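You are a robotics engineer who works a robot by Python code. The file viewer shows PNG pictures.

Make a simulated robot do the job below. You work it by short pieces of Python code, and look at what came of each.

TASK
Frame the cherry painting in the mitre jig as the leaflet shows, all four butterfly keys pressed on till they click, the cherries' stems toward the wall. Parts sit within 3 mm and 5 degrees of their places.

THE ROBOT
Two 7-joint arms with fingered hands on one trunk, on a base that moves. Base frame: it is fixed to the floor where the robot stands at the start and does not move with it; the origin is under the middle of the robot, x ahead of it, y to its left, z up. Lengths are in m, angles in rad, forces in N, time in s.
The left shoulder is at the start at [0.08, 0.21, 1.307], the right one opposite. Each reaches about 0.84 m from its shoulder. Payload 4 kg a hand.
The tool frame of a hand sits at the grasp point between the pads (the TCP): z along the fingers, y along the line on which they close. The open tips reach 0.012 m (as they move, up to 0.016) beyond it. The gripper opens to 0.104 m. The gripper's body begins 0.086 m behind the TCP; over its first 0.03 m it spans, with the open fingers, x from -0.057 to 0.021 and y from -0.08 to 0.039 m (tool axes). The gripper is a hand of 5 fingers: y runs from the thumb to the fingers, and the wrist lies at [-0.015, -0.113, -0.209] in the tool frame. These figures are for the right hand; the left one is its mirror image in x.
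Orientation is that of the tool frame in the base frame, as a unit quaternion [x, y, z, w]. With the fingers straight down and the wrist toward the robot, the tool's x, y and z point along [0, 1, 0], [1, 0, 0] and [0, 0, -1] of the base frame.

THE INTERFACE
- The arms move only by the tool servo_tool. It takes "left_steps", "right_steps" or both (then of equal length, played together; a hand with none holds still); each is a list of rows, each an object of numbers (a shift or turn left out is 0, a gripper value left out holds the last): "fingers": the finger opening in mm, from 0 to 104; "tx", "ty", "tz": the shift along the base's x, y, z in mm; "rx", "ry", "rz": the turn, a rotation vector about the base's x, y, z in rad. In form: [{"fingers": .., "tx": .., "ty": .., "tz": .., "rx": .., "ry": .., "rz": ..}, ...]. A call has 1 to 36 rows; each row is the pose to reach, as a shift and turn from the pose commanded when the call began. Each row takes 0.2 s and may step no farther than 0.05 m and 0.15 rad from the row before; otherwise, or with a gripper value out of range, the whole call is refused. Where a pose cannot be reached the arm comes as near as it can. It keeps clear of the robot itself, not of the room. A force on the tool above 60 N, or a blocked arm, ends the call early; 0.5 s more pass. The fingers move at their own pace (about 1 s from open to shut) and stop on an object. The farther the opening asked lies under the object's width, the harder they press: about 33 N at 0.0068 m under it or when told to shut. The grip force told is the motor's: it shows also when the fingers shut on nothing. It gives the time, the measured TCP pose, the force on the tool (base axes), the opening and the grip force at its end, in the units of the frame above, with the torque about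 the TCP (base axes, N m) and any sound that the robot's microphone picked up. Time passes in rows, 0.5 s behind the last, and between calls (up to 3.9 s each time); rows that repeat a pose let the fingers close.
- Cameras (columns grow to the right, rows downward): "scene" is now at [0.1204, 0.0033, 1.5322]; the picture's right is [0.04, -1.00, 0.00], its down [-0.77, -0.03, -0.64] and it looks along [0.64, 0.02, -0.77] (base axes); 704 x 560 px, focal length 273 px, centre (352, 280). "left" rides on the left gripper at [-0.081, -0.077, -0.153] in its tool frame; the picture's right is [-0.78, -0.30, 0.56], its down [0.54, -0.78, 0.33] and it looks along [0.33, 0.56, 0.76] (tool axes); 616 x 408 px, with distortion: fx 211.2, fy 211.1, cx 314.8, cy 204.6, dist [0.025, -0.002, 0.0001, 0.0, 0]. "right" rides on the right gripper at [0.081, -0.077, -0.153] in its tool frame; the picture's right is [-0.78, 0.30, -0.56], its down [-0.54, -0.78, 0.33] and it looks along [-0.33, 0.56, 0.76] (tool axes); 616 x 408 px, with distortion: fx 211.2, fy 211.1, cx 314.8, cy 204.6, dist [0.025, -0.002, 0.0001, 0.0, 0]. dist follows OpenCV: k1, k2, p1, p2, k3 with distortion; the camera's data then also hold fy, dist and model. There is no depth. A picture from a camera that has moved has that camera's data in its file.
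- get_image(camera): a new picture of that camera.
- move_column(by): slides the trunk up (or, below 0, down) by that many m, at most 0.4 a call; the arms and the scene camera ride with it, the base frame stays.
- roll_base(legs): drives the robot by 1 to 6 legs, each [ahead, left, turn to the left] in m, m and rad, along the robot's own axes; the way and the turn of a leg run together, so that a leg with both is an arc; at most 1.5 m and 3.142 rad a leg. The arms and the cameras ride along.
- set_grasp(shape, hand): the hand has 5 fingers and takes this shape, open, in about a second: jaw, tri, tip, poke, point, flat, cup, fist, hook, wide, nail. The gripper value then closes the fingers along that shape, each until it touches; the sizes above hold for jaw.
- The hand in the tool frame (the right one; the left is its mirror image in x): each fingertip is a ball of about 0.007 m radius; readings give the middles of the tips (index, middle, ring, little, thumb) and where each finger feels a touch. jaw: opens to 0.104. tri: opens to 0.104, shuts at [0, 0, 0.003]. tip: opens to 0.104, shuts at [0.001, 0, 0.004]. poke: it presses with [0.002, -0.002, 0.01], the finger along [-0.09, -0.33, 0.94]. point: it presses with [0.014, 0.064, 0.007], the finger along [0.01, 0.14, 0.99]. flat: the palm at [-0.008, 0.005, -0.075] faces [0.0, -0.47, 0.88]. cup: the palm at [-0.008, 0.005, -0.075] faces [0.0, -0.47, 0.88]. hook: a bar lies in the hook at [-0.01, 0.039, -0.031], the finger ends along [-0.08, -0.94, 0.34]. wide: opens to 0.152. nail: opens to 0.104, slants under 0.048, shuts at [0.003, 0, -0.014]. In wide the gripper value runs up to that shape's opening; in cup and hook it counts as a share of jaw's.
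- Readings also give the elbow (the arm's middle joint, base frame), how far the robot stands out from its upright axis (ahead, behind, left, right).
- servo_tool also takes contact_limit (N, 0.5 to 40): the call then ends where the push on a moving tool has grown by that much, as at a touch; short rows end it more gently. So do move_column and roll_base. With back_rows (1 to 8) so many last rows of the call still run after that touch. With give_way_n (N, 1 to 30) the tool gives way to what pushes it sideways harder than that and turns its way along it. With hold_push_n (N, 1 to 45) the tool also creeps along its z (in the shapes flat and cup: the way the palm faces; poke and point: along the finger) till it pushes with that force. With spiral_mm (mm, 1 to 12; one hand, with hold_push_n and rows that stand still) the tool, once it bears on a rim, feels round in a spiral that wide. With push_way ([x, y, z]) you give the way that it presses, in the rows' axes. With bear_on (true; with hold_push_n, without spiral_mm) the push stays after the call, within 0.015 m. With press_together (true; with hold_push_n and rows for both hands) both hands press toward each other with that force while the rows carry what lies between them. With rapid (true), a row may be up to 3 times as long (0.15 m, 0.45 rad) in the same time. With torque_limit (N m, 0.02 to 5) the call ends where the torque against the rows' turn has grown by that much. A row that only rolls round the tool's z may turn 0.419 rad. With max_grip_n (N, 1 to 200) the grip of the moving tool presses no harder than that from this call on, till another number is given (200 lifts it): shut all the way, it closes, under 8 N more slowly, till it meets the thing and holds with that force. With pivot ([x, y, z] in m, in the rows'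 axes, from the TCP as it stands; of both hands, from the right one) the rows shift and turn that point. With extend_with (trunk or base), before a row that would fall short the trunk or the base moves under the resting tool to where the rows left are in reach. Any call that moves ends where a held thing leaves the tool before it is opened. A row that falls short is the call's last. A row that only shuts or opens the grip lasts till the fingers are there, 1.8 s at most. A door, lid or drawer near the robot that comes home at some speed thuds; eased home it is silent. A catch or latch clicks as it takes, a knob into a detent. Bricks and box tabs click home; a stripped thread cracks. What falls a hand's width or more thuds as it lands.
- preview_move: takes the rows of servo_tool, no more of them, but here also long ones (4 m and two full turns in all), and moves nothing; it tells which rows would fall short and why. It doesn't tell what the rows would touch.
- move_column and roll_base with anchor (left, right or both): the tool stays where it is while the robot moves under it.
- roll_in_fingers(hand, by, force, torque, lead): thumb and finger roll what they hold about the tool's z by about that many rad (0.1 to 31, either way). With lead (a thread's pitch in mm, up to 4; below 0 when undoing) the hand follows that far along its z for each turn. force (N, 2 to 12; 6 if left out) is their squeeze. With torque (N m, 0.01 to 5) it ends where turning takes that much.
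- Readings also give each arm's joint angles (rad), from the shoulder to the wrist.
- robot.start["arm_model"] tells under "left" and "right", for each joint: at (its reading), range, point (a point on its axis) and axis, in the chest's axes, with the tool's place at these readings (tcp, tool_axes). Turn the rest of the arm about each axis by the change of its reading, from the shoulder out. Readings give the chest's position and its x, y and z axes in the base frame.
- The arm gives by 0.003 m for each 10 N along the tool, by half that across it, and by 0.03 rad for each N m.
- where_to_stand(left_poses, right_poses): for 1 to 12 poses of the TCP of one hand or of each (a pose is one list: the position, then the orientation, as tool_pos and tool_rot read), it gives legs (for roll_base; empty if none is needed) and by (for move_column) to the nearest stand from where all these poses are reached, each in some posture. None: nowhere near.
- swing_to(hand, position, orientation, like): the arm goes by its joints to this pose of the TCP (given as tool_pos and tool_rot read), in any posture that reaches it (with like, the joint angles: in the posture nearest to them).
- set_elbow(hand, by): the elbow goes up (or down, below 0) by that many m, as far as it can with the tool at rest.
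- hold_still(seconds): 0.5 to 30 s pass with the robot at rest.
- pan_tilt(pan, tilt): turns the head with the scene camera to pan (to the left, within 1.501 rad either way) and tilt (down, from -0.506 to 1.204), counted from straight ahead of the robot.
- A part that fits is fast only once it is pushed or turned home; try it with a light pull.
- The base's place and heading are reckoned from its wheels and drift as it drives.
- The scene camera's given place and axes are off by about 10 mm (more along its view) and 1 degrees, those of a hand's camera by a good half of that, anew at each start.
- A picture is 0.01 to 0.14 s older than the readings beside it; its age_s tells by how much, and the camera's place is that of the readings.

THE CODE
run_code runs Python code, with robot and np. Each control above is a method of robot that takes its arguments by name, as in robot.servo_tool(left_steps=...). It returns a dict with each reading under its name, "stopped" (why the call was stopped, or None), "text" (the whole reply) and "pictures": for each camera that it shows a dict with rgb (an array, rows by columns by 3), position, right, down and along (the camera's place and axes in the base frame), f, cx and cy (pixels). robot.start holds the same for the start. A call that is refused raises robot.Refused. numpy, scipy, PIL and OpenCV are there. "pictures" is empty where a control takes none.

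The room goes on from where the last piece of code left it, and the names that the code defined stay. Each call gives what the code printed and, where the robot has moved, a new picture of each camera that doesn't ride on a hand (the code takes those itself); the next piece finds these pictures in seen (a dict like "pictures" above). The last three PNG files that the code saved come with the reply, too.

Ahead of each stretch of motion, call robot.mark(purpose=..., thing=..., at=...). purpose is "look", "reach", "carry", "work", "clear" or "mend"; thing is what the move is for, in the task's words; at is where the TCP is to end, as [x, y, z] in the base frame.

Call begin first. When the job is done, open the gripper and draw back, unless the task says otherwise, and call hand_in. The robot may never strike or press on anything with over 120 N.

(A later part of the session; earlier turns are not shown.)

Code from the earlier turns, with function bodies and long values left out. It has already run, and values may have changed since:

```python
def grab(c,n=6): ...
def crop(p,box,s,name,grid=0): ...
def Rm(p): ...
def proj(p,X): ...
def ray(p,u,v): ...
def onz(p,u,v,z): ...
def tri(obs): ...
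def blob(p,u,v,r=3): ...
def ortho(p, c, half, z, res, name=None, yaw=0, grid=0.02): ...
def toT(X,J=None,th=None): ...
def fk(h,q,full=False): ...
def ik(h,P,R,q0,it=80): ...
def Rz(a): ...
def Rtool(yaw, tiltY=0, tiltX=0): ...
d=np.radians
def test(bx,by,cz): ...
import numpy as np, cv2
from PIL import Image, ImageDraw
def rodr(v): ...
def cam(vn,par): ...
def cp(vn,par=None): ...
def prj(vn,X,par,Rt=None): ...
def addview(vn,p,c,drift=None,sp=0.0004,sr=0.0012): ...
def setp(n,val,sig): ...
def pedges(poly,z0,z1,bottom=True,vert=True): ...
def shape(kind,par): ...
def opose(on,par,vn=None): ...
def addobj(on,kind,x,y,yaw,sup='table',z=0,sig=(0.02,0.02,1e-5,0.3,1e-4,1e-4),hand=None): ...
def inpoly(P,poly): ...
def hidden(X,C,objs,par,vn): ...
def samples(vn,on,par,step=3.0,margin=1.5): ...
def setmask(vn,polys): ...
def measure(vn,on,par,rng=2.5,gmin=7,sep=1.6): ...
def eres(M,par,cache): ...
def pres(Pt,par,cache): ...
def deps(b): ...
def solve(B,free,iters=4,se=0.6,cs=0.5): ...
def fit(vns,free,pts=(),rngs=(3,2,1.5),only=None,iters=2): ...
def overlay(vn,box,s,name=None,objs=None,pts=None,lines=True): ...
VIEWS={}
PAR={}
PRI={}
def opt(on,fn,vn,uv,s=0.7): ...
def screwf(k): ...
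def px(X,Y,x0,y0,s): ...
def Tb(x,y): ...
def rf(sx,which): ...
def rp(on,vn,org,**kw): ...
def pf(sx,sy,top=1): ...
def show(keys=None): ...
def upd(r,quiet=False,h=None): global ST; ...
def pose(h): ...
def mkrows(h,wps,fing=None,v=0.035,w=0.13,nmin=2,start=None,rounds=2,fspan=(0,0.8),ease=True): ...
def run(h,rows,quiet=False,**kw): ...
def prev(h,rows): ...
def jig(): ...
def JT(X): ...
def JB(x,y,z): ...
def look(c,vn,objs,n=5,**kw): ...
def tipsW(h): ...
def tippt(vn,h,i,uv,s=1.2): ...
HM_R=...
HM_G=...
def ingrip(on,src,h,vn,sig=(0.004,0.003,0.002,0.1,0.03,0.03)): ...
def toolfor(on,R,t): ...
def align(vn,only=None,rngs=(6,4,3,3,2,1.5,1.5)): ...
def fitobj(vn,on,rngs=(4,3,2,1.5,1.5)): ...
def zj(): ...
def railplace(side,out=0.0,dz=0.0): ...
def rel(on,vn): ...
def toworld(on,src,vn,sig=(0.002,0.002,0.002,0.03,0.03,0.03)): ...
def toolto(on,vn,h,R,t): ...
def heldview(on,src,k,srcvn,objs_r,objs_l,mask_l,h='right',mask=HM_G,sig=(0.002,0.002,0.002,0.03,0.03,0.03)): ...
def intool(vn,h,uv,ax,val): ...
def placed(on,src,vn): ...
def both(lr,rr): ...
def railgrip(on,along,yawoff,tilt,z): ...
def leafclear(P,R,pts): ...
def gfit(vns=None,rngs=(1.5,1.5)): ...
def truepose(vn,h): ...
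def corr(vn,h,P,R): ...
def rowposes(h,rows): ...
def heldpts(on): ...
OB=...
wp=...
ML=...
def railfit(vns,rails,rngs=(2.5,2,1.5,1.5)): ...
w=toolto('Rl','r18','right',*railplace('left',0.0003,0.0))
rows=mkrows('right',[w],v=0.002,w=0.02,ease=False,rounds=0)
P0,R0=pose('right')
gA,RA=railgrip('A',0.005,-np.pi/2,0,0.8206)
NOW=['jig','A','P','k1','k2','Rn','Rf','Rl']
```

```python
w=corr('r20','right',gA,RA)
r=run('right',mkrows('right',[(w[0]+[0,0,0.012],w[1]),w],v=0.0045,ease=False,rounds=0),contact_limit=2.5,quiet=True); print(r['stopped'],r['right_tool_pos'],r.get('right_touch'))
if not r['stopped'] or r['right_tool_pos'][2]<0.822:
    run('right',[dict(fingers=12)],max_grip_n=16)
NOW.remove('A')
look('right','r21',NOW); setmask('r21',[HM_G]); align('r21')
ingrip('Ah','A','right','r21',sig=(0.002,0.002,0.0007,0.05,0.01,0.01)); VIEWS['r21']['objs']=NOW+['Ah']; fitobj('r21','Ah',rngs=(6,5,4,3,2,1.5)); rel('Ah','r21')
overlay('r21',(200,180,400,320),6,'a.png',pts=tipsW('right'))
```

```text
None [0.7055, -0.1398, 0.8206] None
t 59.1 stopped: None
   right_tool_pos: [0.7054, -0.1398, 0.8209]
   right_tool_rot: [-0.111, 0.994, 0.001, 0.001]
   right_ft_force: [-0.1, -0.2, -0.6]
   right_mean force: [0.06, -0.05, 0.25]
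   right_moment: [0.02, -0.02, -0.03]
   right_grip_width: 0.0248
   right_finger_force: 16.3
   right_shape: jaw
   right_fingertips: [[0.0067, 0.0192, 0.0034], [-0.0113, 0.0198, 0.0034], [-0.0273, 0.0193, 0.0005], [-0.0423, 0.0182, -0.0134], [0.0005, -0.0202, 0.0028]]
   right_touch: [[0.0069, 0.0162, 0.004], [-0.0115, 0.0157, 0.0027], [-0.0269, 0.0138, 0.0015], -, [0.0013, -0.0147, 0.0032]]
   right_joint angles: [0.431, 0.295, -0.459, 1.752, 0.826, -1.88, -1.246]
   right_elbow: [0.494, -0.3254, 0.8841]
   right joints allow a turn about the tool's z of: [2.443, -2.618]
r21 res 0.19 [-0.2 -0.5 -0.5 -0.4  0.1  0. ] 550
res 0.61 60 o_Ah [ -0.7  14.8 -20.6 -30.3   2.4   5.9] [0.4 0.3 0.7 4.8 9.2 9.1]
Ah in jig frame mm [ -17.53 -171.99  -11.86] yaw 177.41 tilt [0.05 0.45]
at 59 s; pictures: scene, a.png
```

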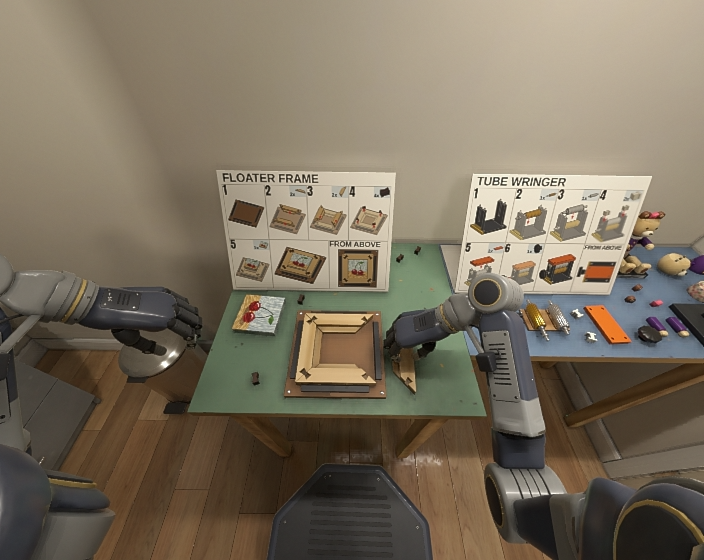

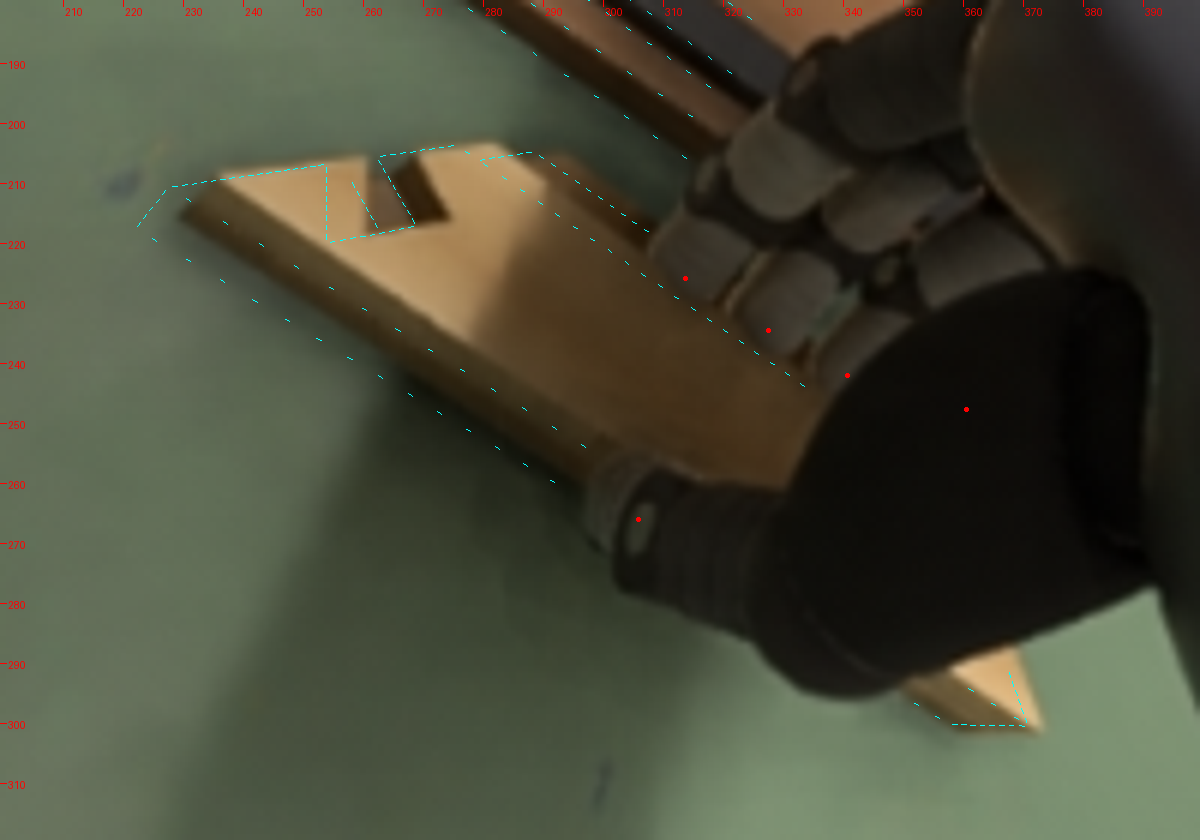

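```python
def score(vns,on):
    s=0
    for vn in vns:
        M=measure(vn,on,PAR,1.5)
        if M is not None and len(M['I']): s+=(M['w']*np.exp(-0.5*(eres(M,PAR,{})/0.4)**2)).sum()
    return s
def fitms(vns,on,perts,rngs=(3,2,1.5,1.5)):
    vns=[vns] if isinstance(vns,str) else vns; x0=PAR['o_'+on].copy(); best=None
    for p in perts:
        PAR['o_'+on]=x0+np.array(p)
        try: fit(vns,['o_'+on],rngs=rngs,only=[on],iters=3)
        except Exception as ex: continue
        s=score(vns,on)
        if best is None or s>best[0]: best=(s,PAR['o_'+on].copy())
    PAR['o_'+on]=best[1]; print('score %.1f'%best[0],end=' '); return fitobj(vns,on,rngs=(1.5,))
PR_RAIL=[[0,0,0,y,0,p] for y in(-0.04,0,0.04) for p in(-0.03,0,0.03)]
ingrip('Ah','A','right','r21',sig=(0.002,0.002,0.0007,0.05,0.02,0.02)); fitms('r21','Ah',PR_RAIL); rel('Ah','r21')
PAR['o_Ah'][3]+=0.03
P1,R1=toolfor('Ah',*railplace('right',0.006,0.021)); P0,R0=pose('right')
robot.mark(purpose='carry',thing='frame rail for the right side',at=list(toolfor('Ah',*railplace('right',0,0))[0]))
run('right',mkrows('right',[(P0+[0,0,0.038],R0),(P1+[0,0,0.008],R1),(P1,R1)],v=0.025))
look('right','r22',NOW+['Ah']); setmask('r22',[HM_G]); align('r22')
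PRI['o_Ah']=(PAR['o_Ah'].copy(),np.array([0.002,0.002,0.001,0.05,0.05,0.05])); fitms('r22','Ah',PR_RAIL); rel('Ah','r22')
toworld('A22','Ah','r22',sig=(0.003,0.003,0.003,0.05,0.05,0.05)); VIEWS['r22']['objs'][-1]='A22'
ML=[[(262,160),(325,205),(325,240),(335,255),(335,300),(200,300)],[(240,0),(340,0),(332,85),(328,112),(300,122),(285,100),(240,100)]]
look('left','l22',['jig','k1','Rn','Rf','Rl','A22']); setmask('l22',ML); align('l22',only=['jig','k1','Rn','Rl'])
fitobj(['r22','l22'],'A22',rngs=(2,1.5)); rel('A22','r22')
overlay('r22',(160,80,440,340),5,'a.png'); overlay('l22',(260,40,400,200),7,'b.png')
```

```text
score 54.0 res 0.11 76 o_Ah [ -4.5  12.6 -20.3 -56.6  10.1   2.6] [0.2 0.3 0.5 3.7 9.3 7.8]
Ah in jig frame mm [ -13.76 -169.91  -11.55] yaw 175.90 tilt [0.49 0.26]
t 61.0 stopped: None
   right_tool_pos: [0.698, -0.0562, 0.852]
   right_tool_rot: [-0.132, 0.991, 0.004, -0.003]
   right_ft_force: [-0.3, 0.3, -0.3]
   right_moment: [-0.02, -0.02, 0.02]
   right_grip_width: 0.0248
   right_finger_force: 16.1
   right_shape: jaw
   right_fingertips: [[0.0067, 0.0192, 0.0034], [-0.0113, 0.0198, 0.0034], [-0.0273, 0.0193, 0.0005], [-0.043, 0.0176, -0.0127], [0.0005, -0.0202, 0.0028]]
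   right_touch: [[0.0057, 0.0167, 0.0044], [-0.0111, 0.0146, 0.0036], [-0.0274, 0.014, 0.0023], -, [0.0001, -0.0151, 0.0034]]
   right_joint angles: [0.206, 0.435, -0.511, 1.71, 0.869, -1.787, -0.998]
   right_elbow: [0.5333, -0.3106, 0.8995]
   right joints allow a turn about the tool's z of: [2.269, -2.618]
r22 res 0.21 [ 0.1  0.1  0.1  0.3 -0.2 -0.9] 481
score 56.1 res 0.14 72 o_Ah [ -3.3  14.6 -20.  -58.5  16.7 -13.9] [0.3 0.3 0.6 4.5 9.3 8.4]
Ah in jig frame mm [ -1.43 -88.03  20.39] yaw 178.18 tilt [ 0.46 -1.09]
l22 res 0.20 [ 0.  -0.1  0.1 -0.7 -0.2 -0.1] 400
res 0.17 108 o_A22 [  705.3   -69.    831.5 -2938.3    10.9   -14.4] [0.2 0.2 0.3 3.  8.9 4.6]
A22 in jig frame mm [ -1.23 -87.81  19.87] yaw 178.05 tilt [ 0.62 -0.82]
at 61 s; pictures: scene, a.png, b.png
```

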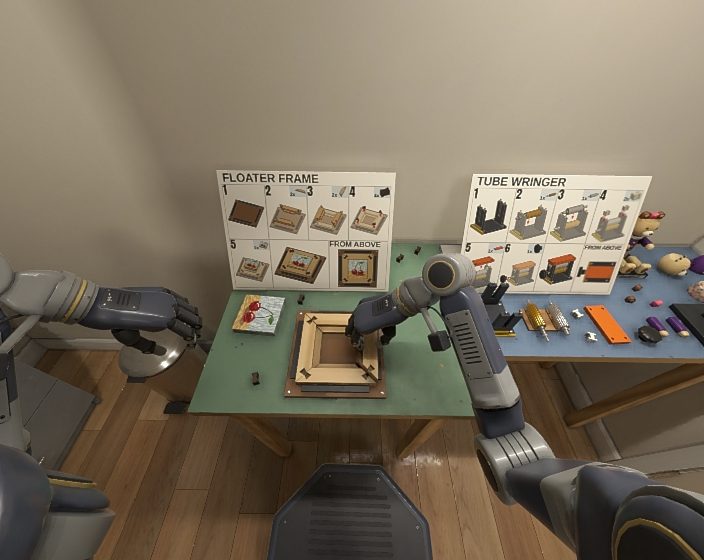

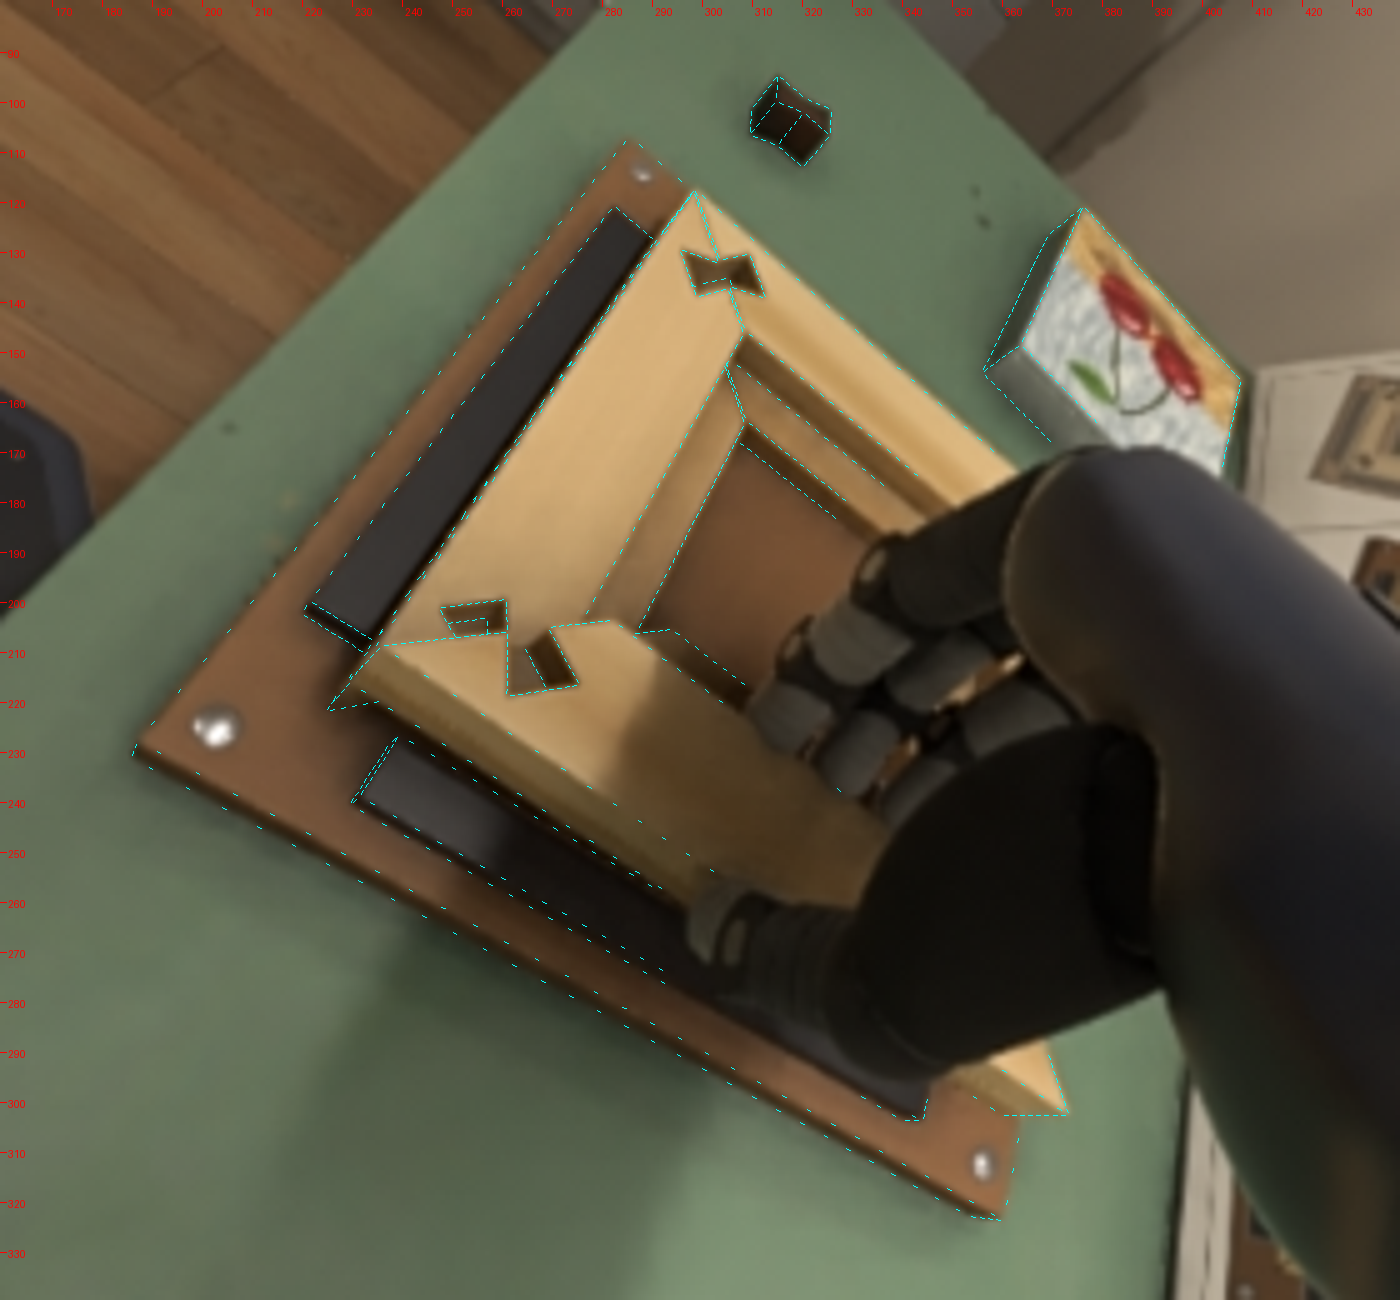

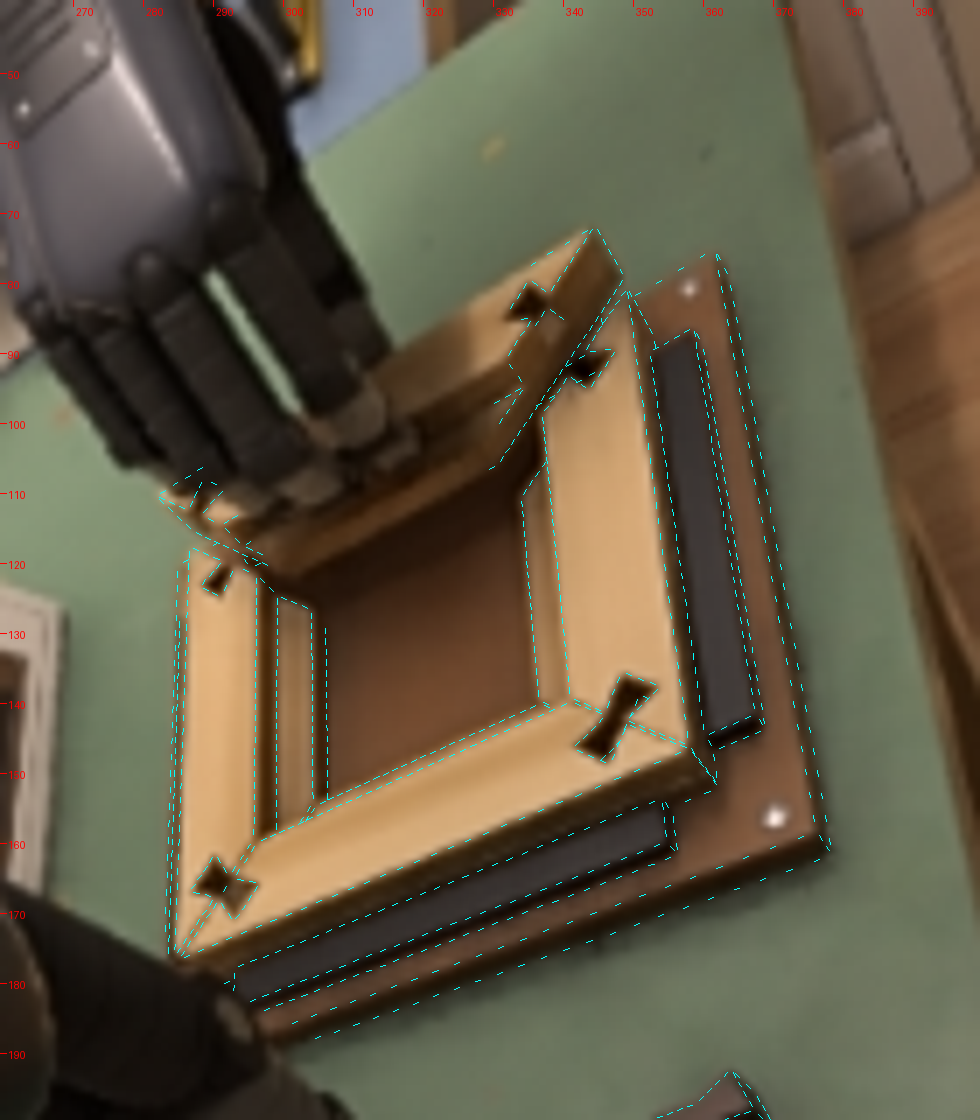

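```python
wp=[toolto('A22','r22','right',*railplace('right',o,z)) for o,z in [(0.006,0.018),(0.0045,0.0100),(0.0001,0.009),(0.0002,-0.002)]]
rows=mkrows('right',wp,v=0.003,w=0.02,ease=False,rounds=0); print(len(rows))
run('right',rows,contact_limit=4)
ML=[[(262,160),(325,205),(325,240),(335,255),(335,300),(200,300)],[(240,0),(330,0),(322,95),(324,116),(295,124),(280,110),(240,100)]]
heldview('A23','A22',23,'r22',['jig','P','k1','k2','Rn','Rl','Rf'],['jig','k1','Rn','Rl','Rf'],ML,sig=(0.003,0.003,0.003,0.05,0.05,0.05))
overlay('r23',(160,80,440,340),5,'a.png',lines=False); overlay('l23',(260,40,400,200),7,'b.png',lines=False)
```

```text
10
t 63.3 stopped: None
   right_tool_pos: [0.6974, -0.0515, 0.8334]
   right_tool_rot: [-0.148, 0.989, 0.009, 0.004]
   right_ft_force: [-0.9, 2.4, 0.8]
   right_moment: [0.07, -0.01, -0.03]
   right_grip_width: 0.0248
   right_finger_force: 15.2
   right_shape: jaw
   right_fingertips: [[0.0048, 0.0201, 0.0041], [-0.0113, 0.0198, 0.0034], [-0.0273, 0.0193, 0.0005], [-0.043, 0.0176, -0.0127], [0.0, -0.0198, 0.0031]]
   right_touch: [[0.0053, 0.0158, 0.0038], [-0.0109, 0.0152, 0.0034], [-0.0279, 0.0134, 0.0027], -, [-0.0008, -0.0155, 0.0029]]
   right_joint angles: [0.208, 0.401, -0.524, 1.674, 0.853, -1.74, -1.079]
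   right_elbow: [0.5271, -0.3096, 0.8943]
   right joints allow a turn about the tool's z of: [2.269, -2.618]
r23 res 0.23 [-1.  -0.7 -0.3 -0.1  1.4  0.3] 516
l23 res 0.20 [-0.1  0.   0.3 -0.7 -0.8 -0. ] 456
res 0.22 101 o_A23 [  704.8   -63.4   811.6 -2905.4    -8.7    -1.3] [ 0.2  0.3  0.4  4.2 11.1  7. ]
A23 in jig frame mm [ -0.36 -82.28  -0.04] yaw 179.94 tilt [-0.5  -0.07]
at 63 s; pictures: scene, a.png, b.png
```

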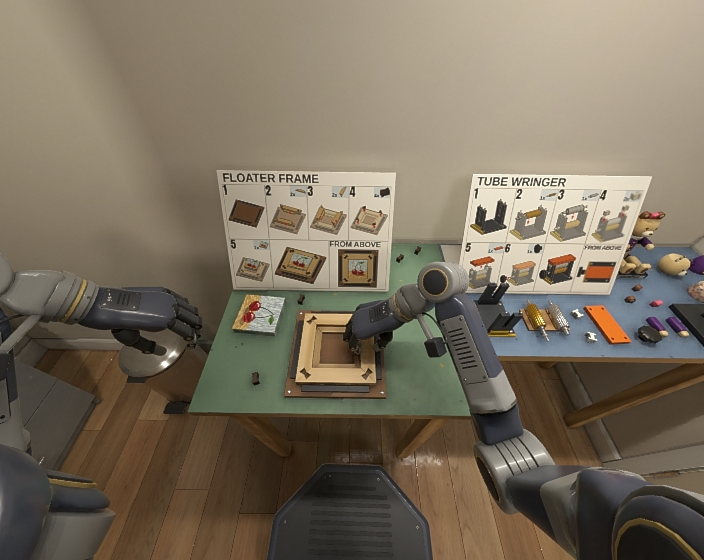

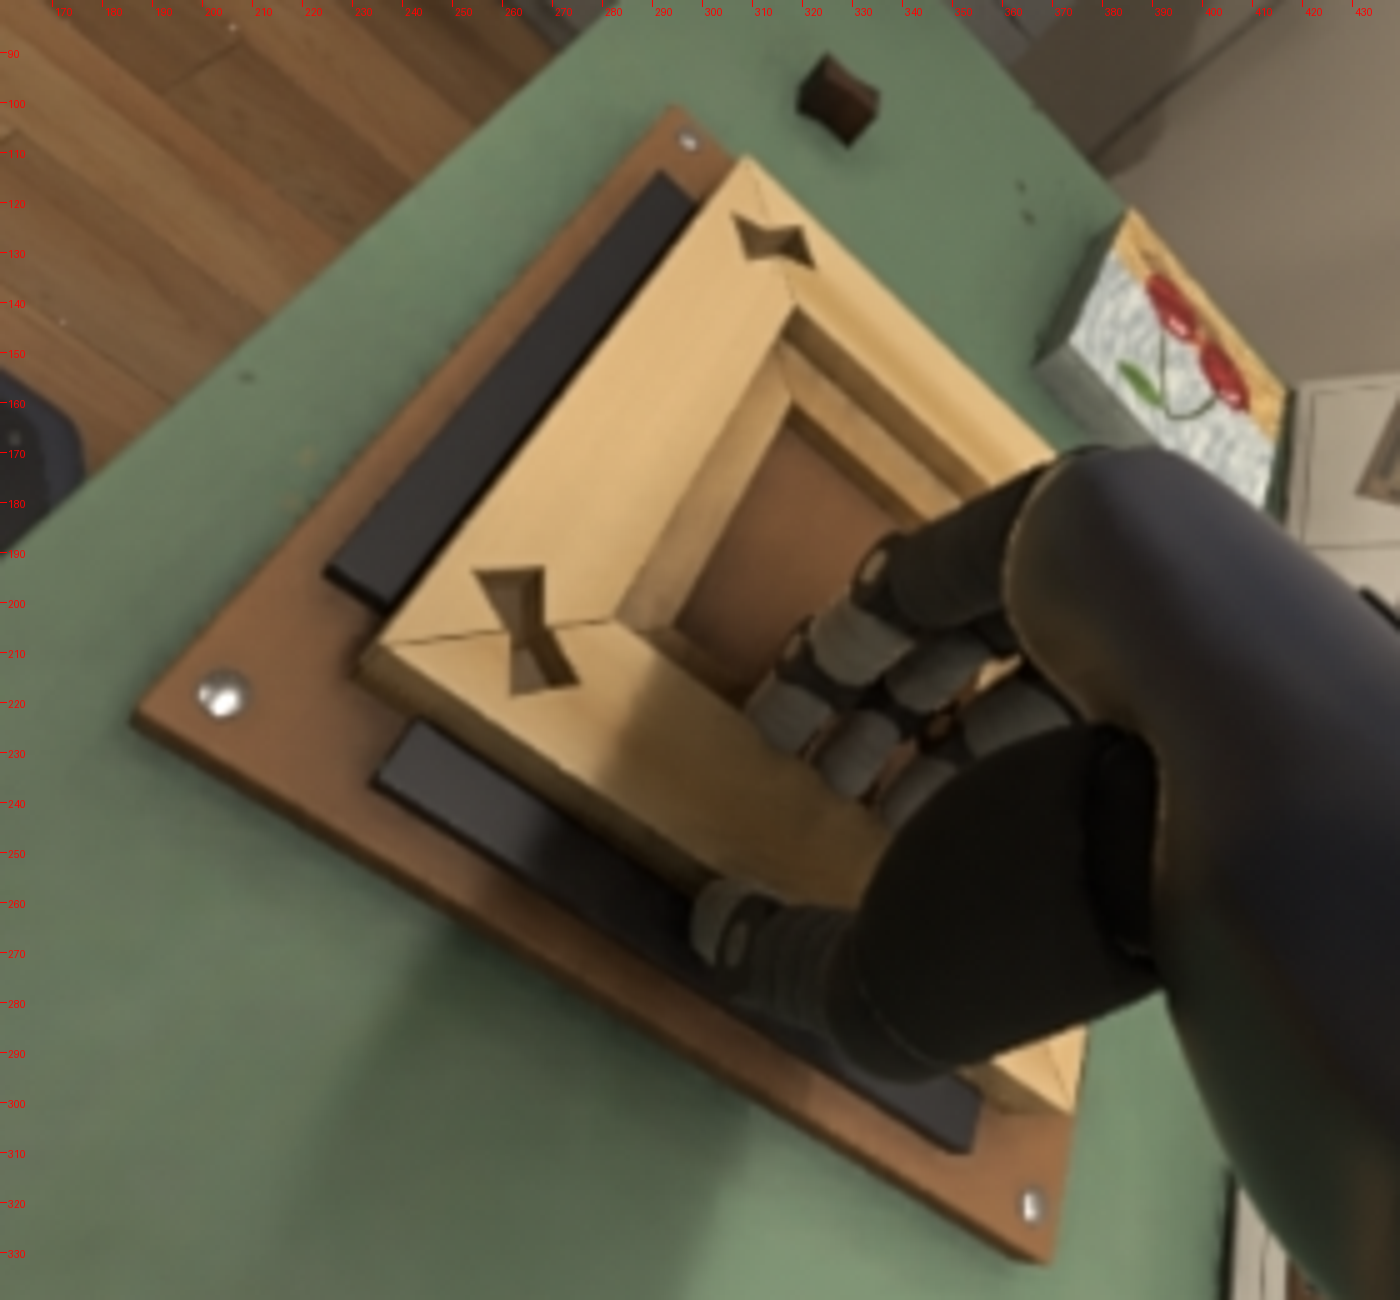

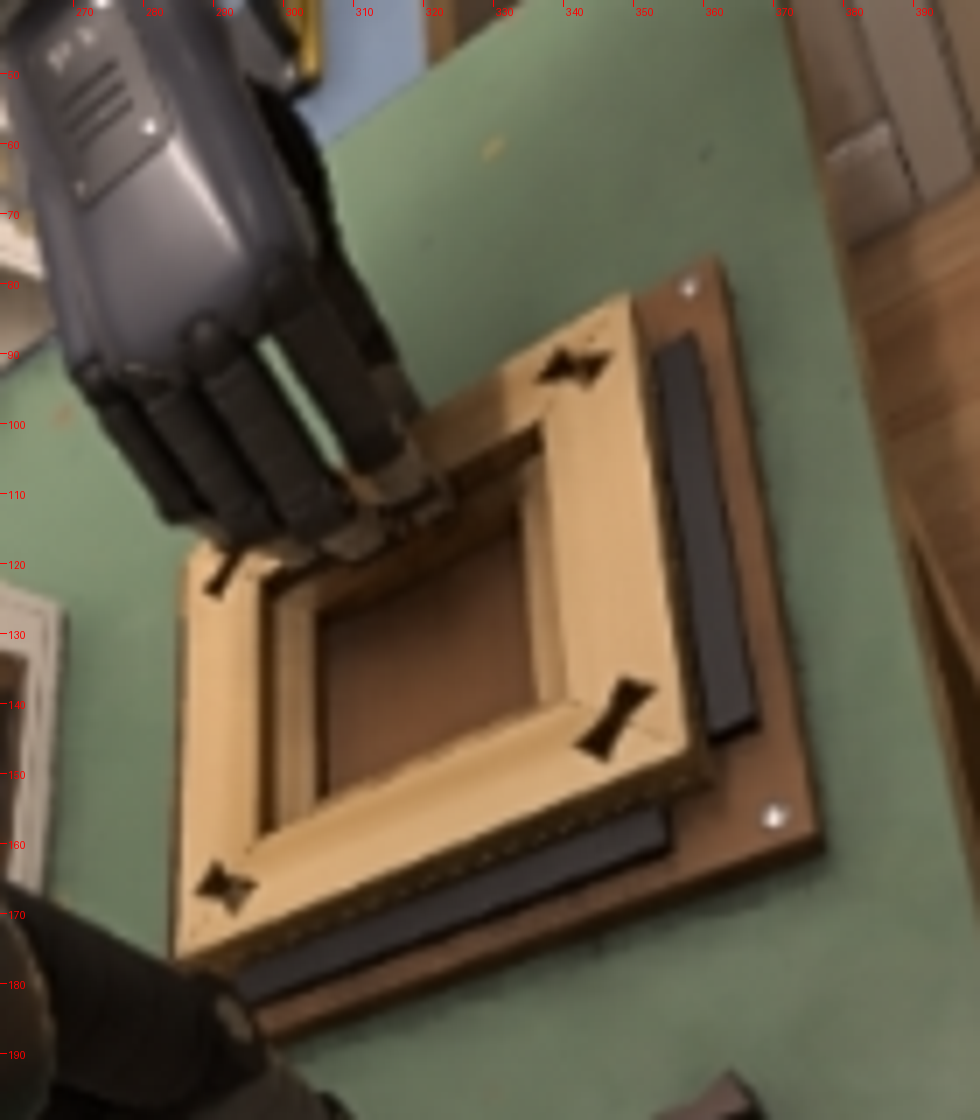

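```python
placed('Rr','A23','r23')
for vn in ('r23','l23'): VIEWS[vn]['objs'][-1]='Rr'
RAILS=['Rn','Rf','Rl','Rr']
railfit(['r23','l23'],RAILS)
CORN={'NL':('Rn','Rl',(-1,1)),'FL':('Rf','Rl',(1,1)),'FR':('Rf','Rr',(1,-1)),'NR':('Rn','Rr',(-1,-1))}
def socket(c):
    a,b,sg=CORN[c]; L=PAR['d_rail'][0]; s0=PAR['d_rail'][5]; q=np.sqrt(.5); out=[]
    for on in (a,b):
        R,t=opose(on,PAR); cand=[R@np.array([sx*(L/2-s0*q),-s0*q,PAR['d_rail'][3]])+t for sx in(1,-1)]
        out.append(max(cand,key=lambda X:JT(X)[:2]@np.array(sg)))
    dv=JT(out[0])[:2]-JT(out[1])[:2]; along=dv@np.array(sg)*q; gap=dv@np.array([sg[0],-sg[1]])*q
    return (out[0]+out[1])/2,along,gap
def joints():
    for c in CORN:
        X,a,g=socket(c); print(c,np.round(JT(X)[:2]*1000,1),'offset %.2f gap %.2f'%(a*1000,g*1000))
joints()
def sockview(vns,name,cs=('FL','FR','NL','NR'),half=0.022,res=0.00012,dz=0):
    ims=[[ortho(cp(vn),socket(c)[0][:2],half,zj()+PAR['d_rail'][3]+dz,res,yaw=jig()[1],grid=0) for c in cs] for vn in vns]
    Image.fromarray(np.vstack([np.hstack([np.array(i) for i in row]) for row in ims])).save(name)
sockview(['r23','l23'],'a.png')
```

```text
res 0.21 [array([-0.9, -0.6, -0.2, -0.2,  1.6,  0.3]), array([-0. , -0.1,  0.1, -0.7, -0.4, -0.1])]
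Rn in jig frame mm [-82.61  -0.57   0.  ] yaw 89.87 tilt [0. 0.]
Rf in jig frame mm [82.06 -0.75  0.  ] yaw -89.63 tilt [0. 0.]
Rl in jig frame mm [-0.61 81.5   0.  ] yaw -0.24 tilt [0. 0.]
Rr in jig frame mm [ -0.15 -82.43   0.  ] yaw 179.78 tilt [0. 0.]
NL [-64.7  63.7] offset -0.42 gap 0.05
FL [63.6 63.3] offset 0.17 gap 0.25
FR [ 64.3 -64.9] offset 0.51 gap 0.21
NR [-64.5 -64.5] offset 0.78 gap 0.13
at 63 s; pictures: a.png
```

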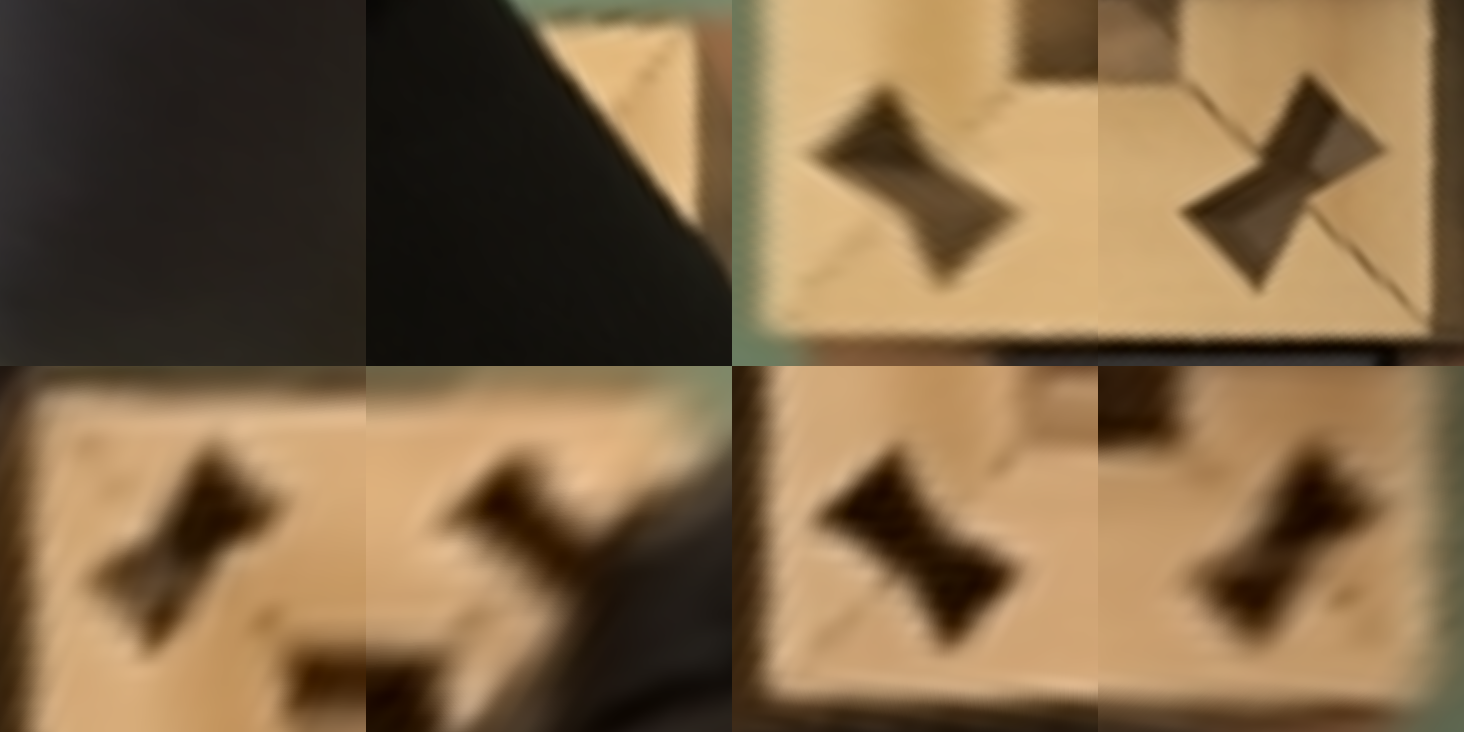

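```python
P0,R0=pose('right')
Pw=JB(-0.01,-0.17,0.875)
robot.mark(purpose='clear',thing='frame rail for the right side',at=list(Pw))
run('right',[dict(fingers=37)],quiet=True)
run('right',mkrows('right',[(P0+[0,0,0.035],R0),(Pw,Rtool(jig()[1]+d(80)))]),quiet=True)
gk=opose('k1',PAR)[1]+[0,0,0.016]
robot.mark(purpose='reach',thing='first butterfly key',at=list(gk))
upd(robot.set_grasp(shape='tip',hand='left'),h='left')
NOW=['jig','P','k1','k2']+RAILS
look('right','r24',NOW); setmask('r24',[HM_R]); align('r24')
look('left','l24',['jig','k1']+RAILS); setmask('l24',[[(250,150),(325,180),(325,240),(350,300),(335,330),(200,300)]]); align('l24')
look('scene','s24',NOW); setmask('s24',[[(378,230),(520,230),(520,420),(392,420),(388,350),(378,340)]]); align('s24')
railfit(['r24','l24','s24'],RAILS); joints()
overlay('l24',(200,100,420,340),5,'a.png',pts=tipsW('left'),lines=False); overlay('s24',(100,260,260,380),7,'b.png',pts=tipsW('left'),lines=False)
sockview(['r24','s24'],'c.png')
```

```text
t 67.2 stopped: None
   left_tool_pos: [0.5544, 0.2594, 0.959]
   left_tool_rot: [0.959, 0.285, 0.001, 0.001]
   left_ft_force: [0.4, 1.0, 0.1]
   left_moment: [0.03, 0.0, 0.03]
   left_grip_width: 0.0909
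   left_finger_force: 0.1
   left_shape: tip
   left_fingertips: [[-0.0008, 0.058, 0.0025], [0.0106, -0.0042, -0.0439], [0.0249, -0.007, -0.0508], [0.0358, -0.0089, -0.0593], [0.0002, -0.0587, 0.0012]]
   left_joint angles: [1.457, 0.791, -0.88, 1.939, 1.543, -2.012, -0.915]
   left_elbow: [0.2964, 0.3101, 0.9553]
r24 res 0.23 [-0.3 -0.6 -0.4 -0.4  1.   0.2] 672
l24 res 0.16 [ 0.  -0.2  0.1 -0.7 -0.4 -0.3] 484
s24 res 0.19 [ 0.1 -0.  -0.2 -0.   0.3 -0.2] 654
res 0.19 [array([-0.3, -0.7, -0.3, -0.5,  0.7,  0.1]), array([-0. , -0.1,  0.2, -0.6, -0.6, -0.1]), array([ 0. , -0. , -0.1, -0.1,  0.1, -0.1])]
Rn in jig frame mm [-82.63  -0.32   0.  ] yaw 89.86 tilt [0. 0.]
Rf in jig frame mm [82.37  0.04  0.  ] yaw -89.85 tilt [0. 0.]
Rl in jig frame mm [-0.44 81.45  0.  ] yaw -0.07 tilt [0. 0.]
Rr in jig frame mm [  0.16 -82.51   0.  ] yaw 179.90 tilt [0. 0.]
NL [-64.5  63.7] offset 0.08 gap -0.12
FL [64.  63.8] offset 0.91 gap -0.02
FR [ 64.4 -64.4] offset -0.20 gap 0.63
NR [-64.4 -64.5] offset 0.67 gap 0.67
at 71 s; pictures: scene, a.png, b.png, c.png
```

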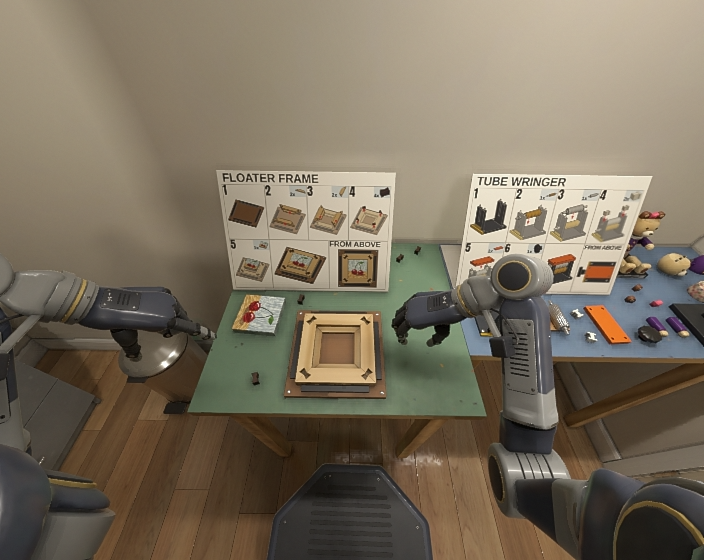

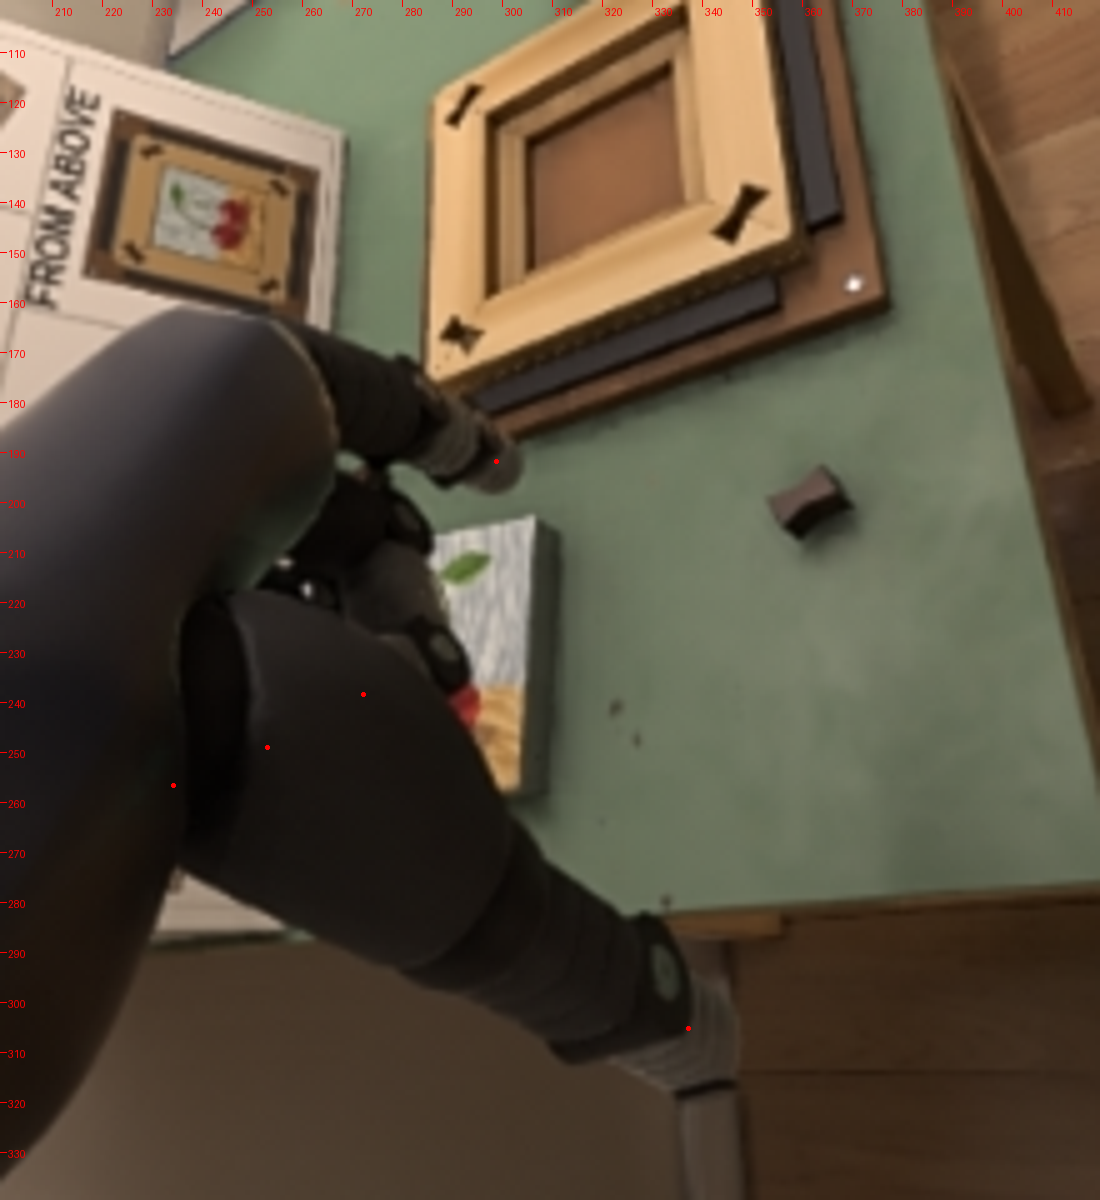

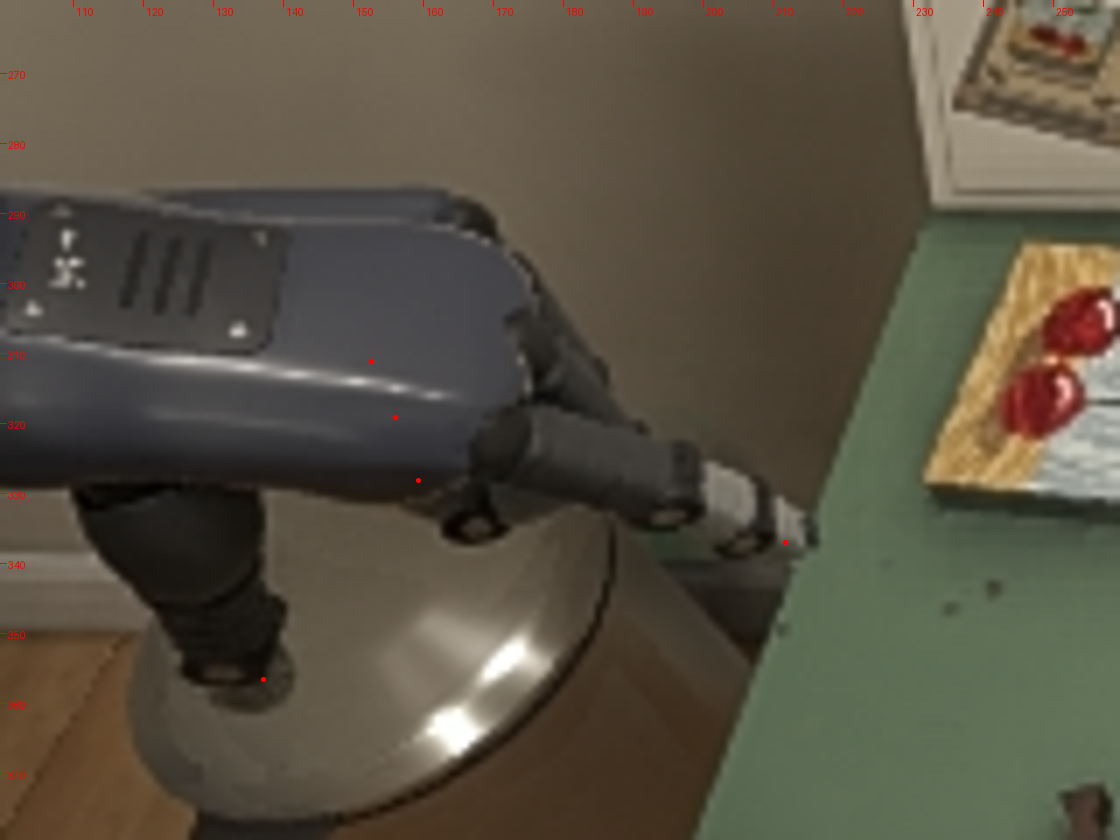

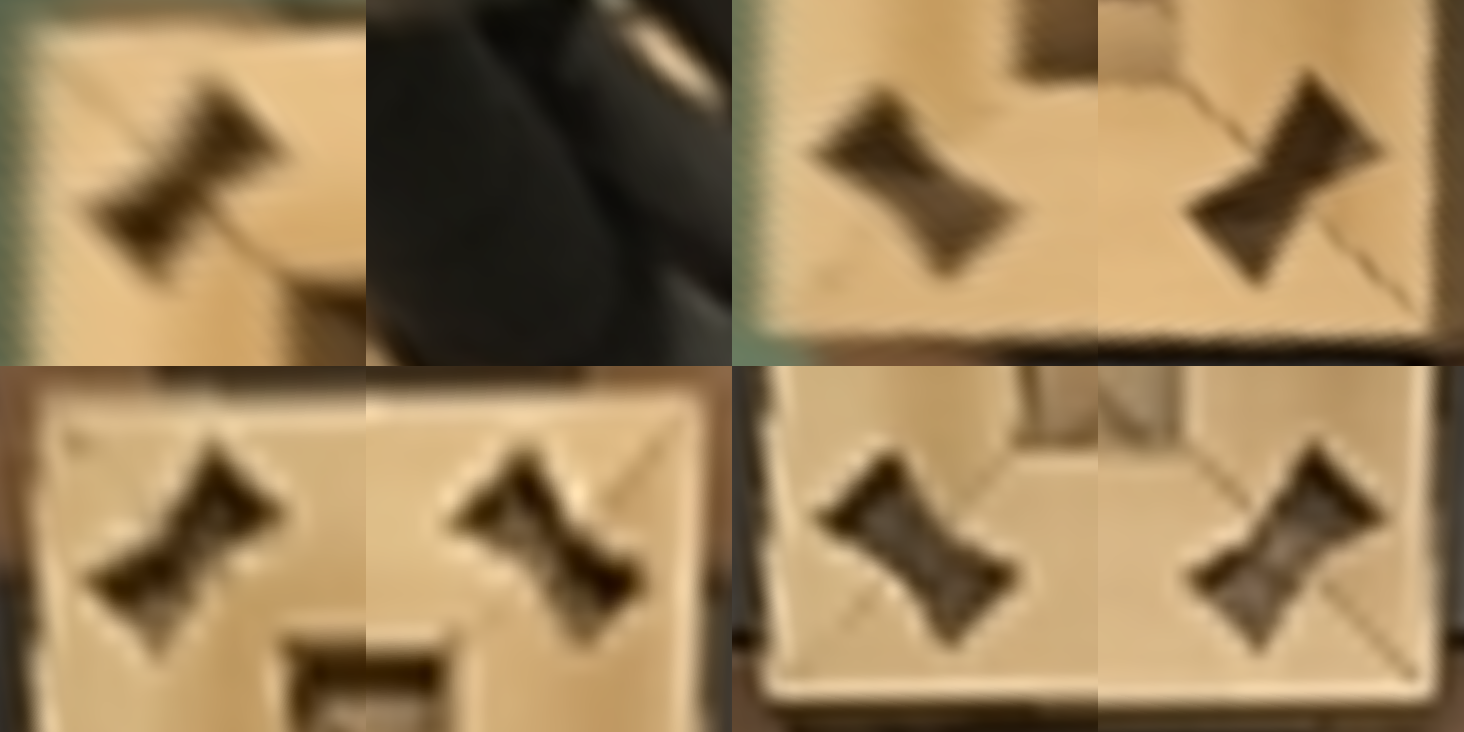

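```python
def keygrip(on,h,yawoff,tilt,hz=0.0123):
    Rg=Rtool(PAR['o_'+on][3]+yawoff,tilt); c=opose(on,PAR)[1]+[0,0,hz]
    return c-Rg@np.array([0.0005 if h=='right' else -0.0005,0,0.0037]),Rg
g1,Rg1=keygrip('k1','left',-np.pi/2,0)
P0,R0=pose('left')
rows=mkrows('left',[(g1+[0,0,0.05],Rg1),(g1+[0,0,0.014],Rg1)],fing=20,v=0.03); prev('left',rows)
run('left',rows)
look('left','l25',NOW)
overlay('l25',(200,0,560,330),4,'a.png',pts=tipsW('left'))
```

```text
7 every row is in reach
left fingertips at the last pose, as now bent (base frame): [[0.61, 0.119, 0.828], [0.585, 0.176, 0.877], [0.597, 0.187, 0.885], [0.605, 0.194, 0.892], [0.547, 0.219, 0.828]]
t 75.2 stopped: None
   left_tool_pos: [0.5798, 0.1688, 0.8304]
   left_tool_rot: [0.961, 0.278, -0.001, 0.001]
   left_ft_force: [0.0, -0.4, 1.3]
   left_moment: [0.01, 0.02, 0.0]
   left_grip_width: 0.0176
   left_finger_force: 0.2
   left_shape: tip
   left_fingertips: [[-0.0004, 0.0164, 0.0032], [0.0093, -0.0043, -0.0465], [0.0242, -0.0068, -0.0553], [0.0358, -0.0082, -0.0626], [0.0001, -0.0177, 0.0029]]
   left_joint angles: [1.742, 0.468, -1.538, 2.0, 1.117, -1.688, -1.059]
   left_elbow: [0.263, 0.2244, 0.9039]
   left joints allow a turn about the tool's z of: [3.142, -3.316]
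at 75 s; pictures: scene, a.png
```

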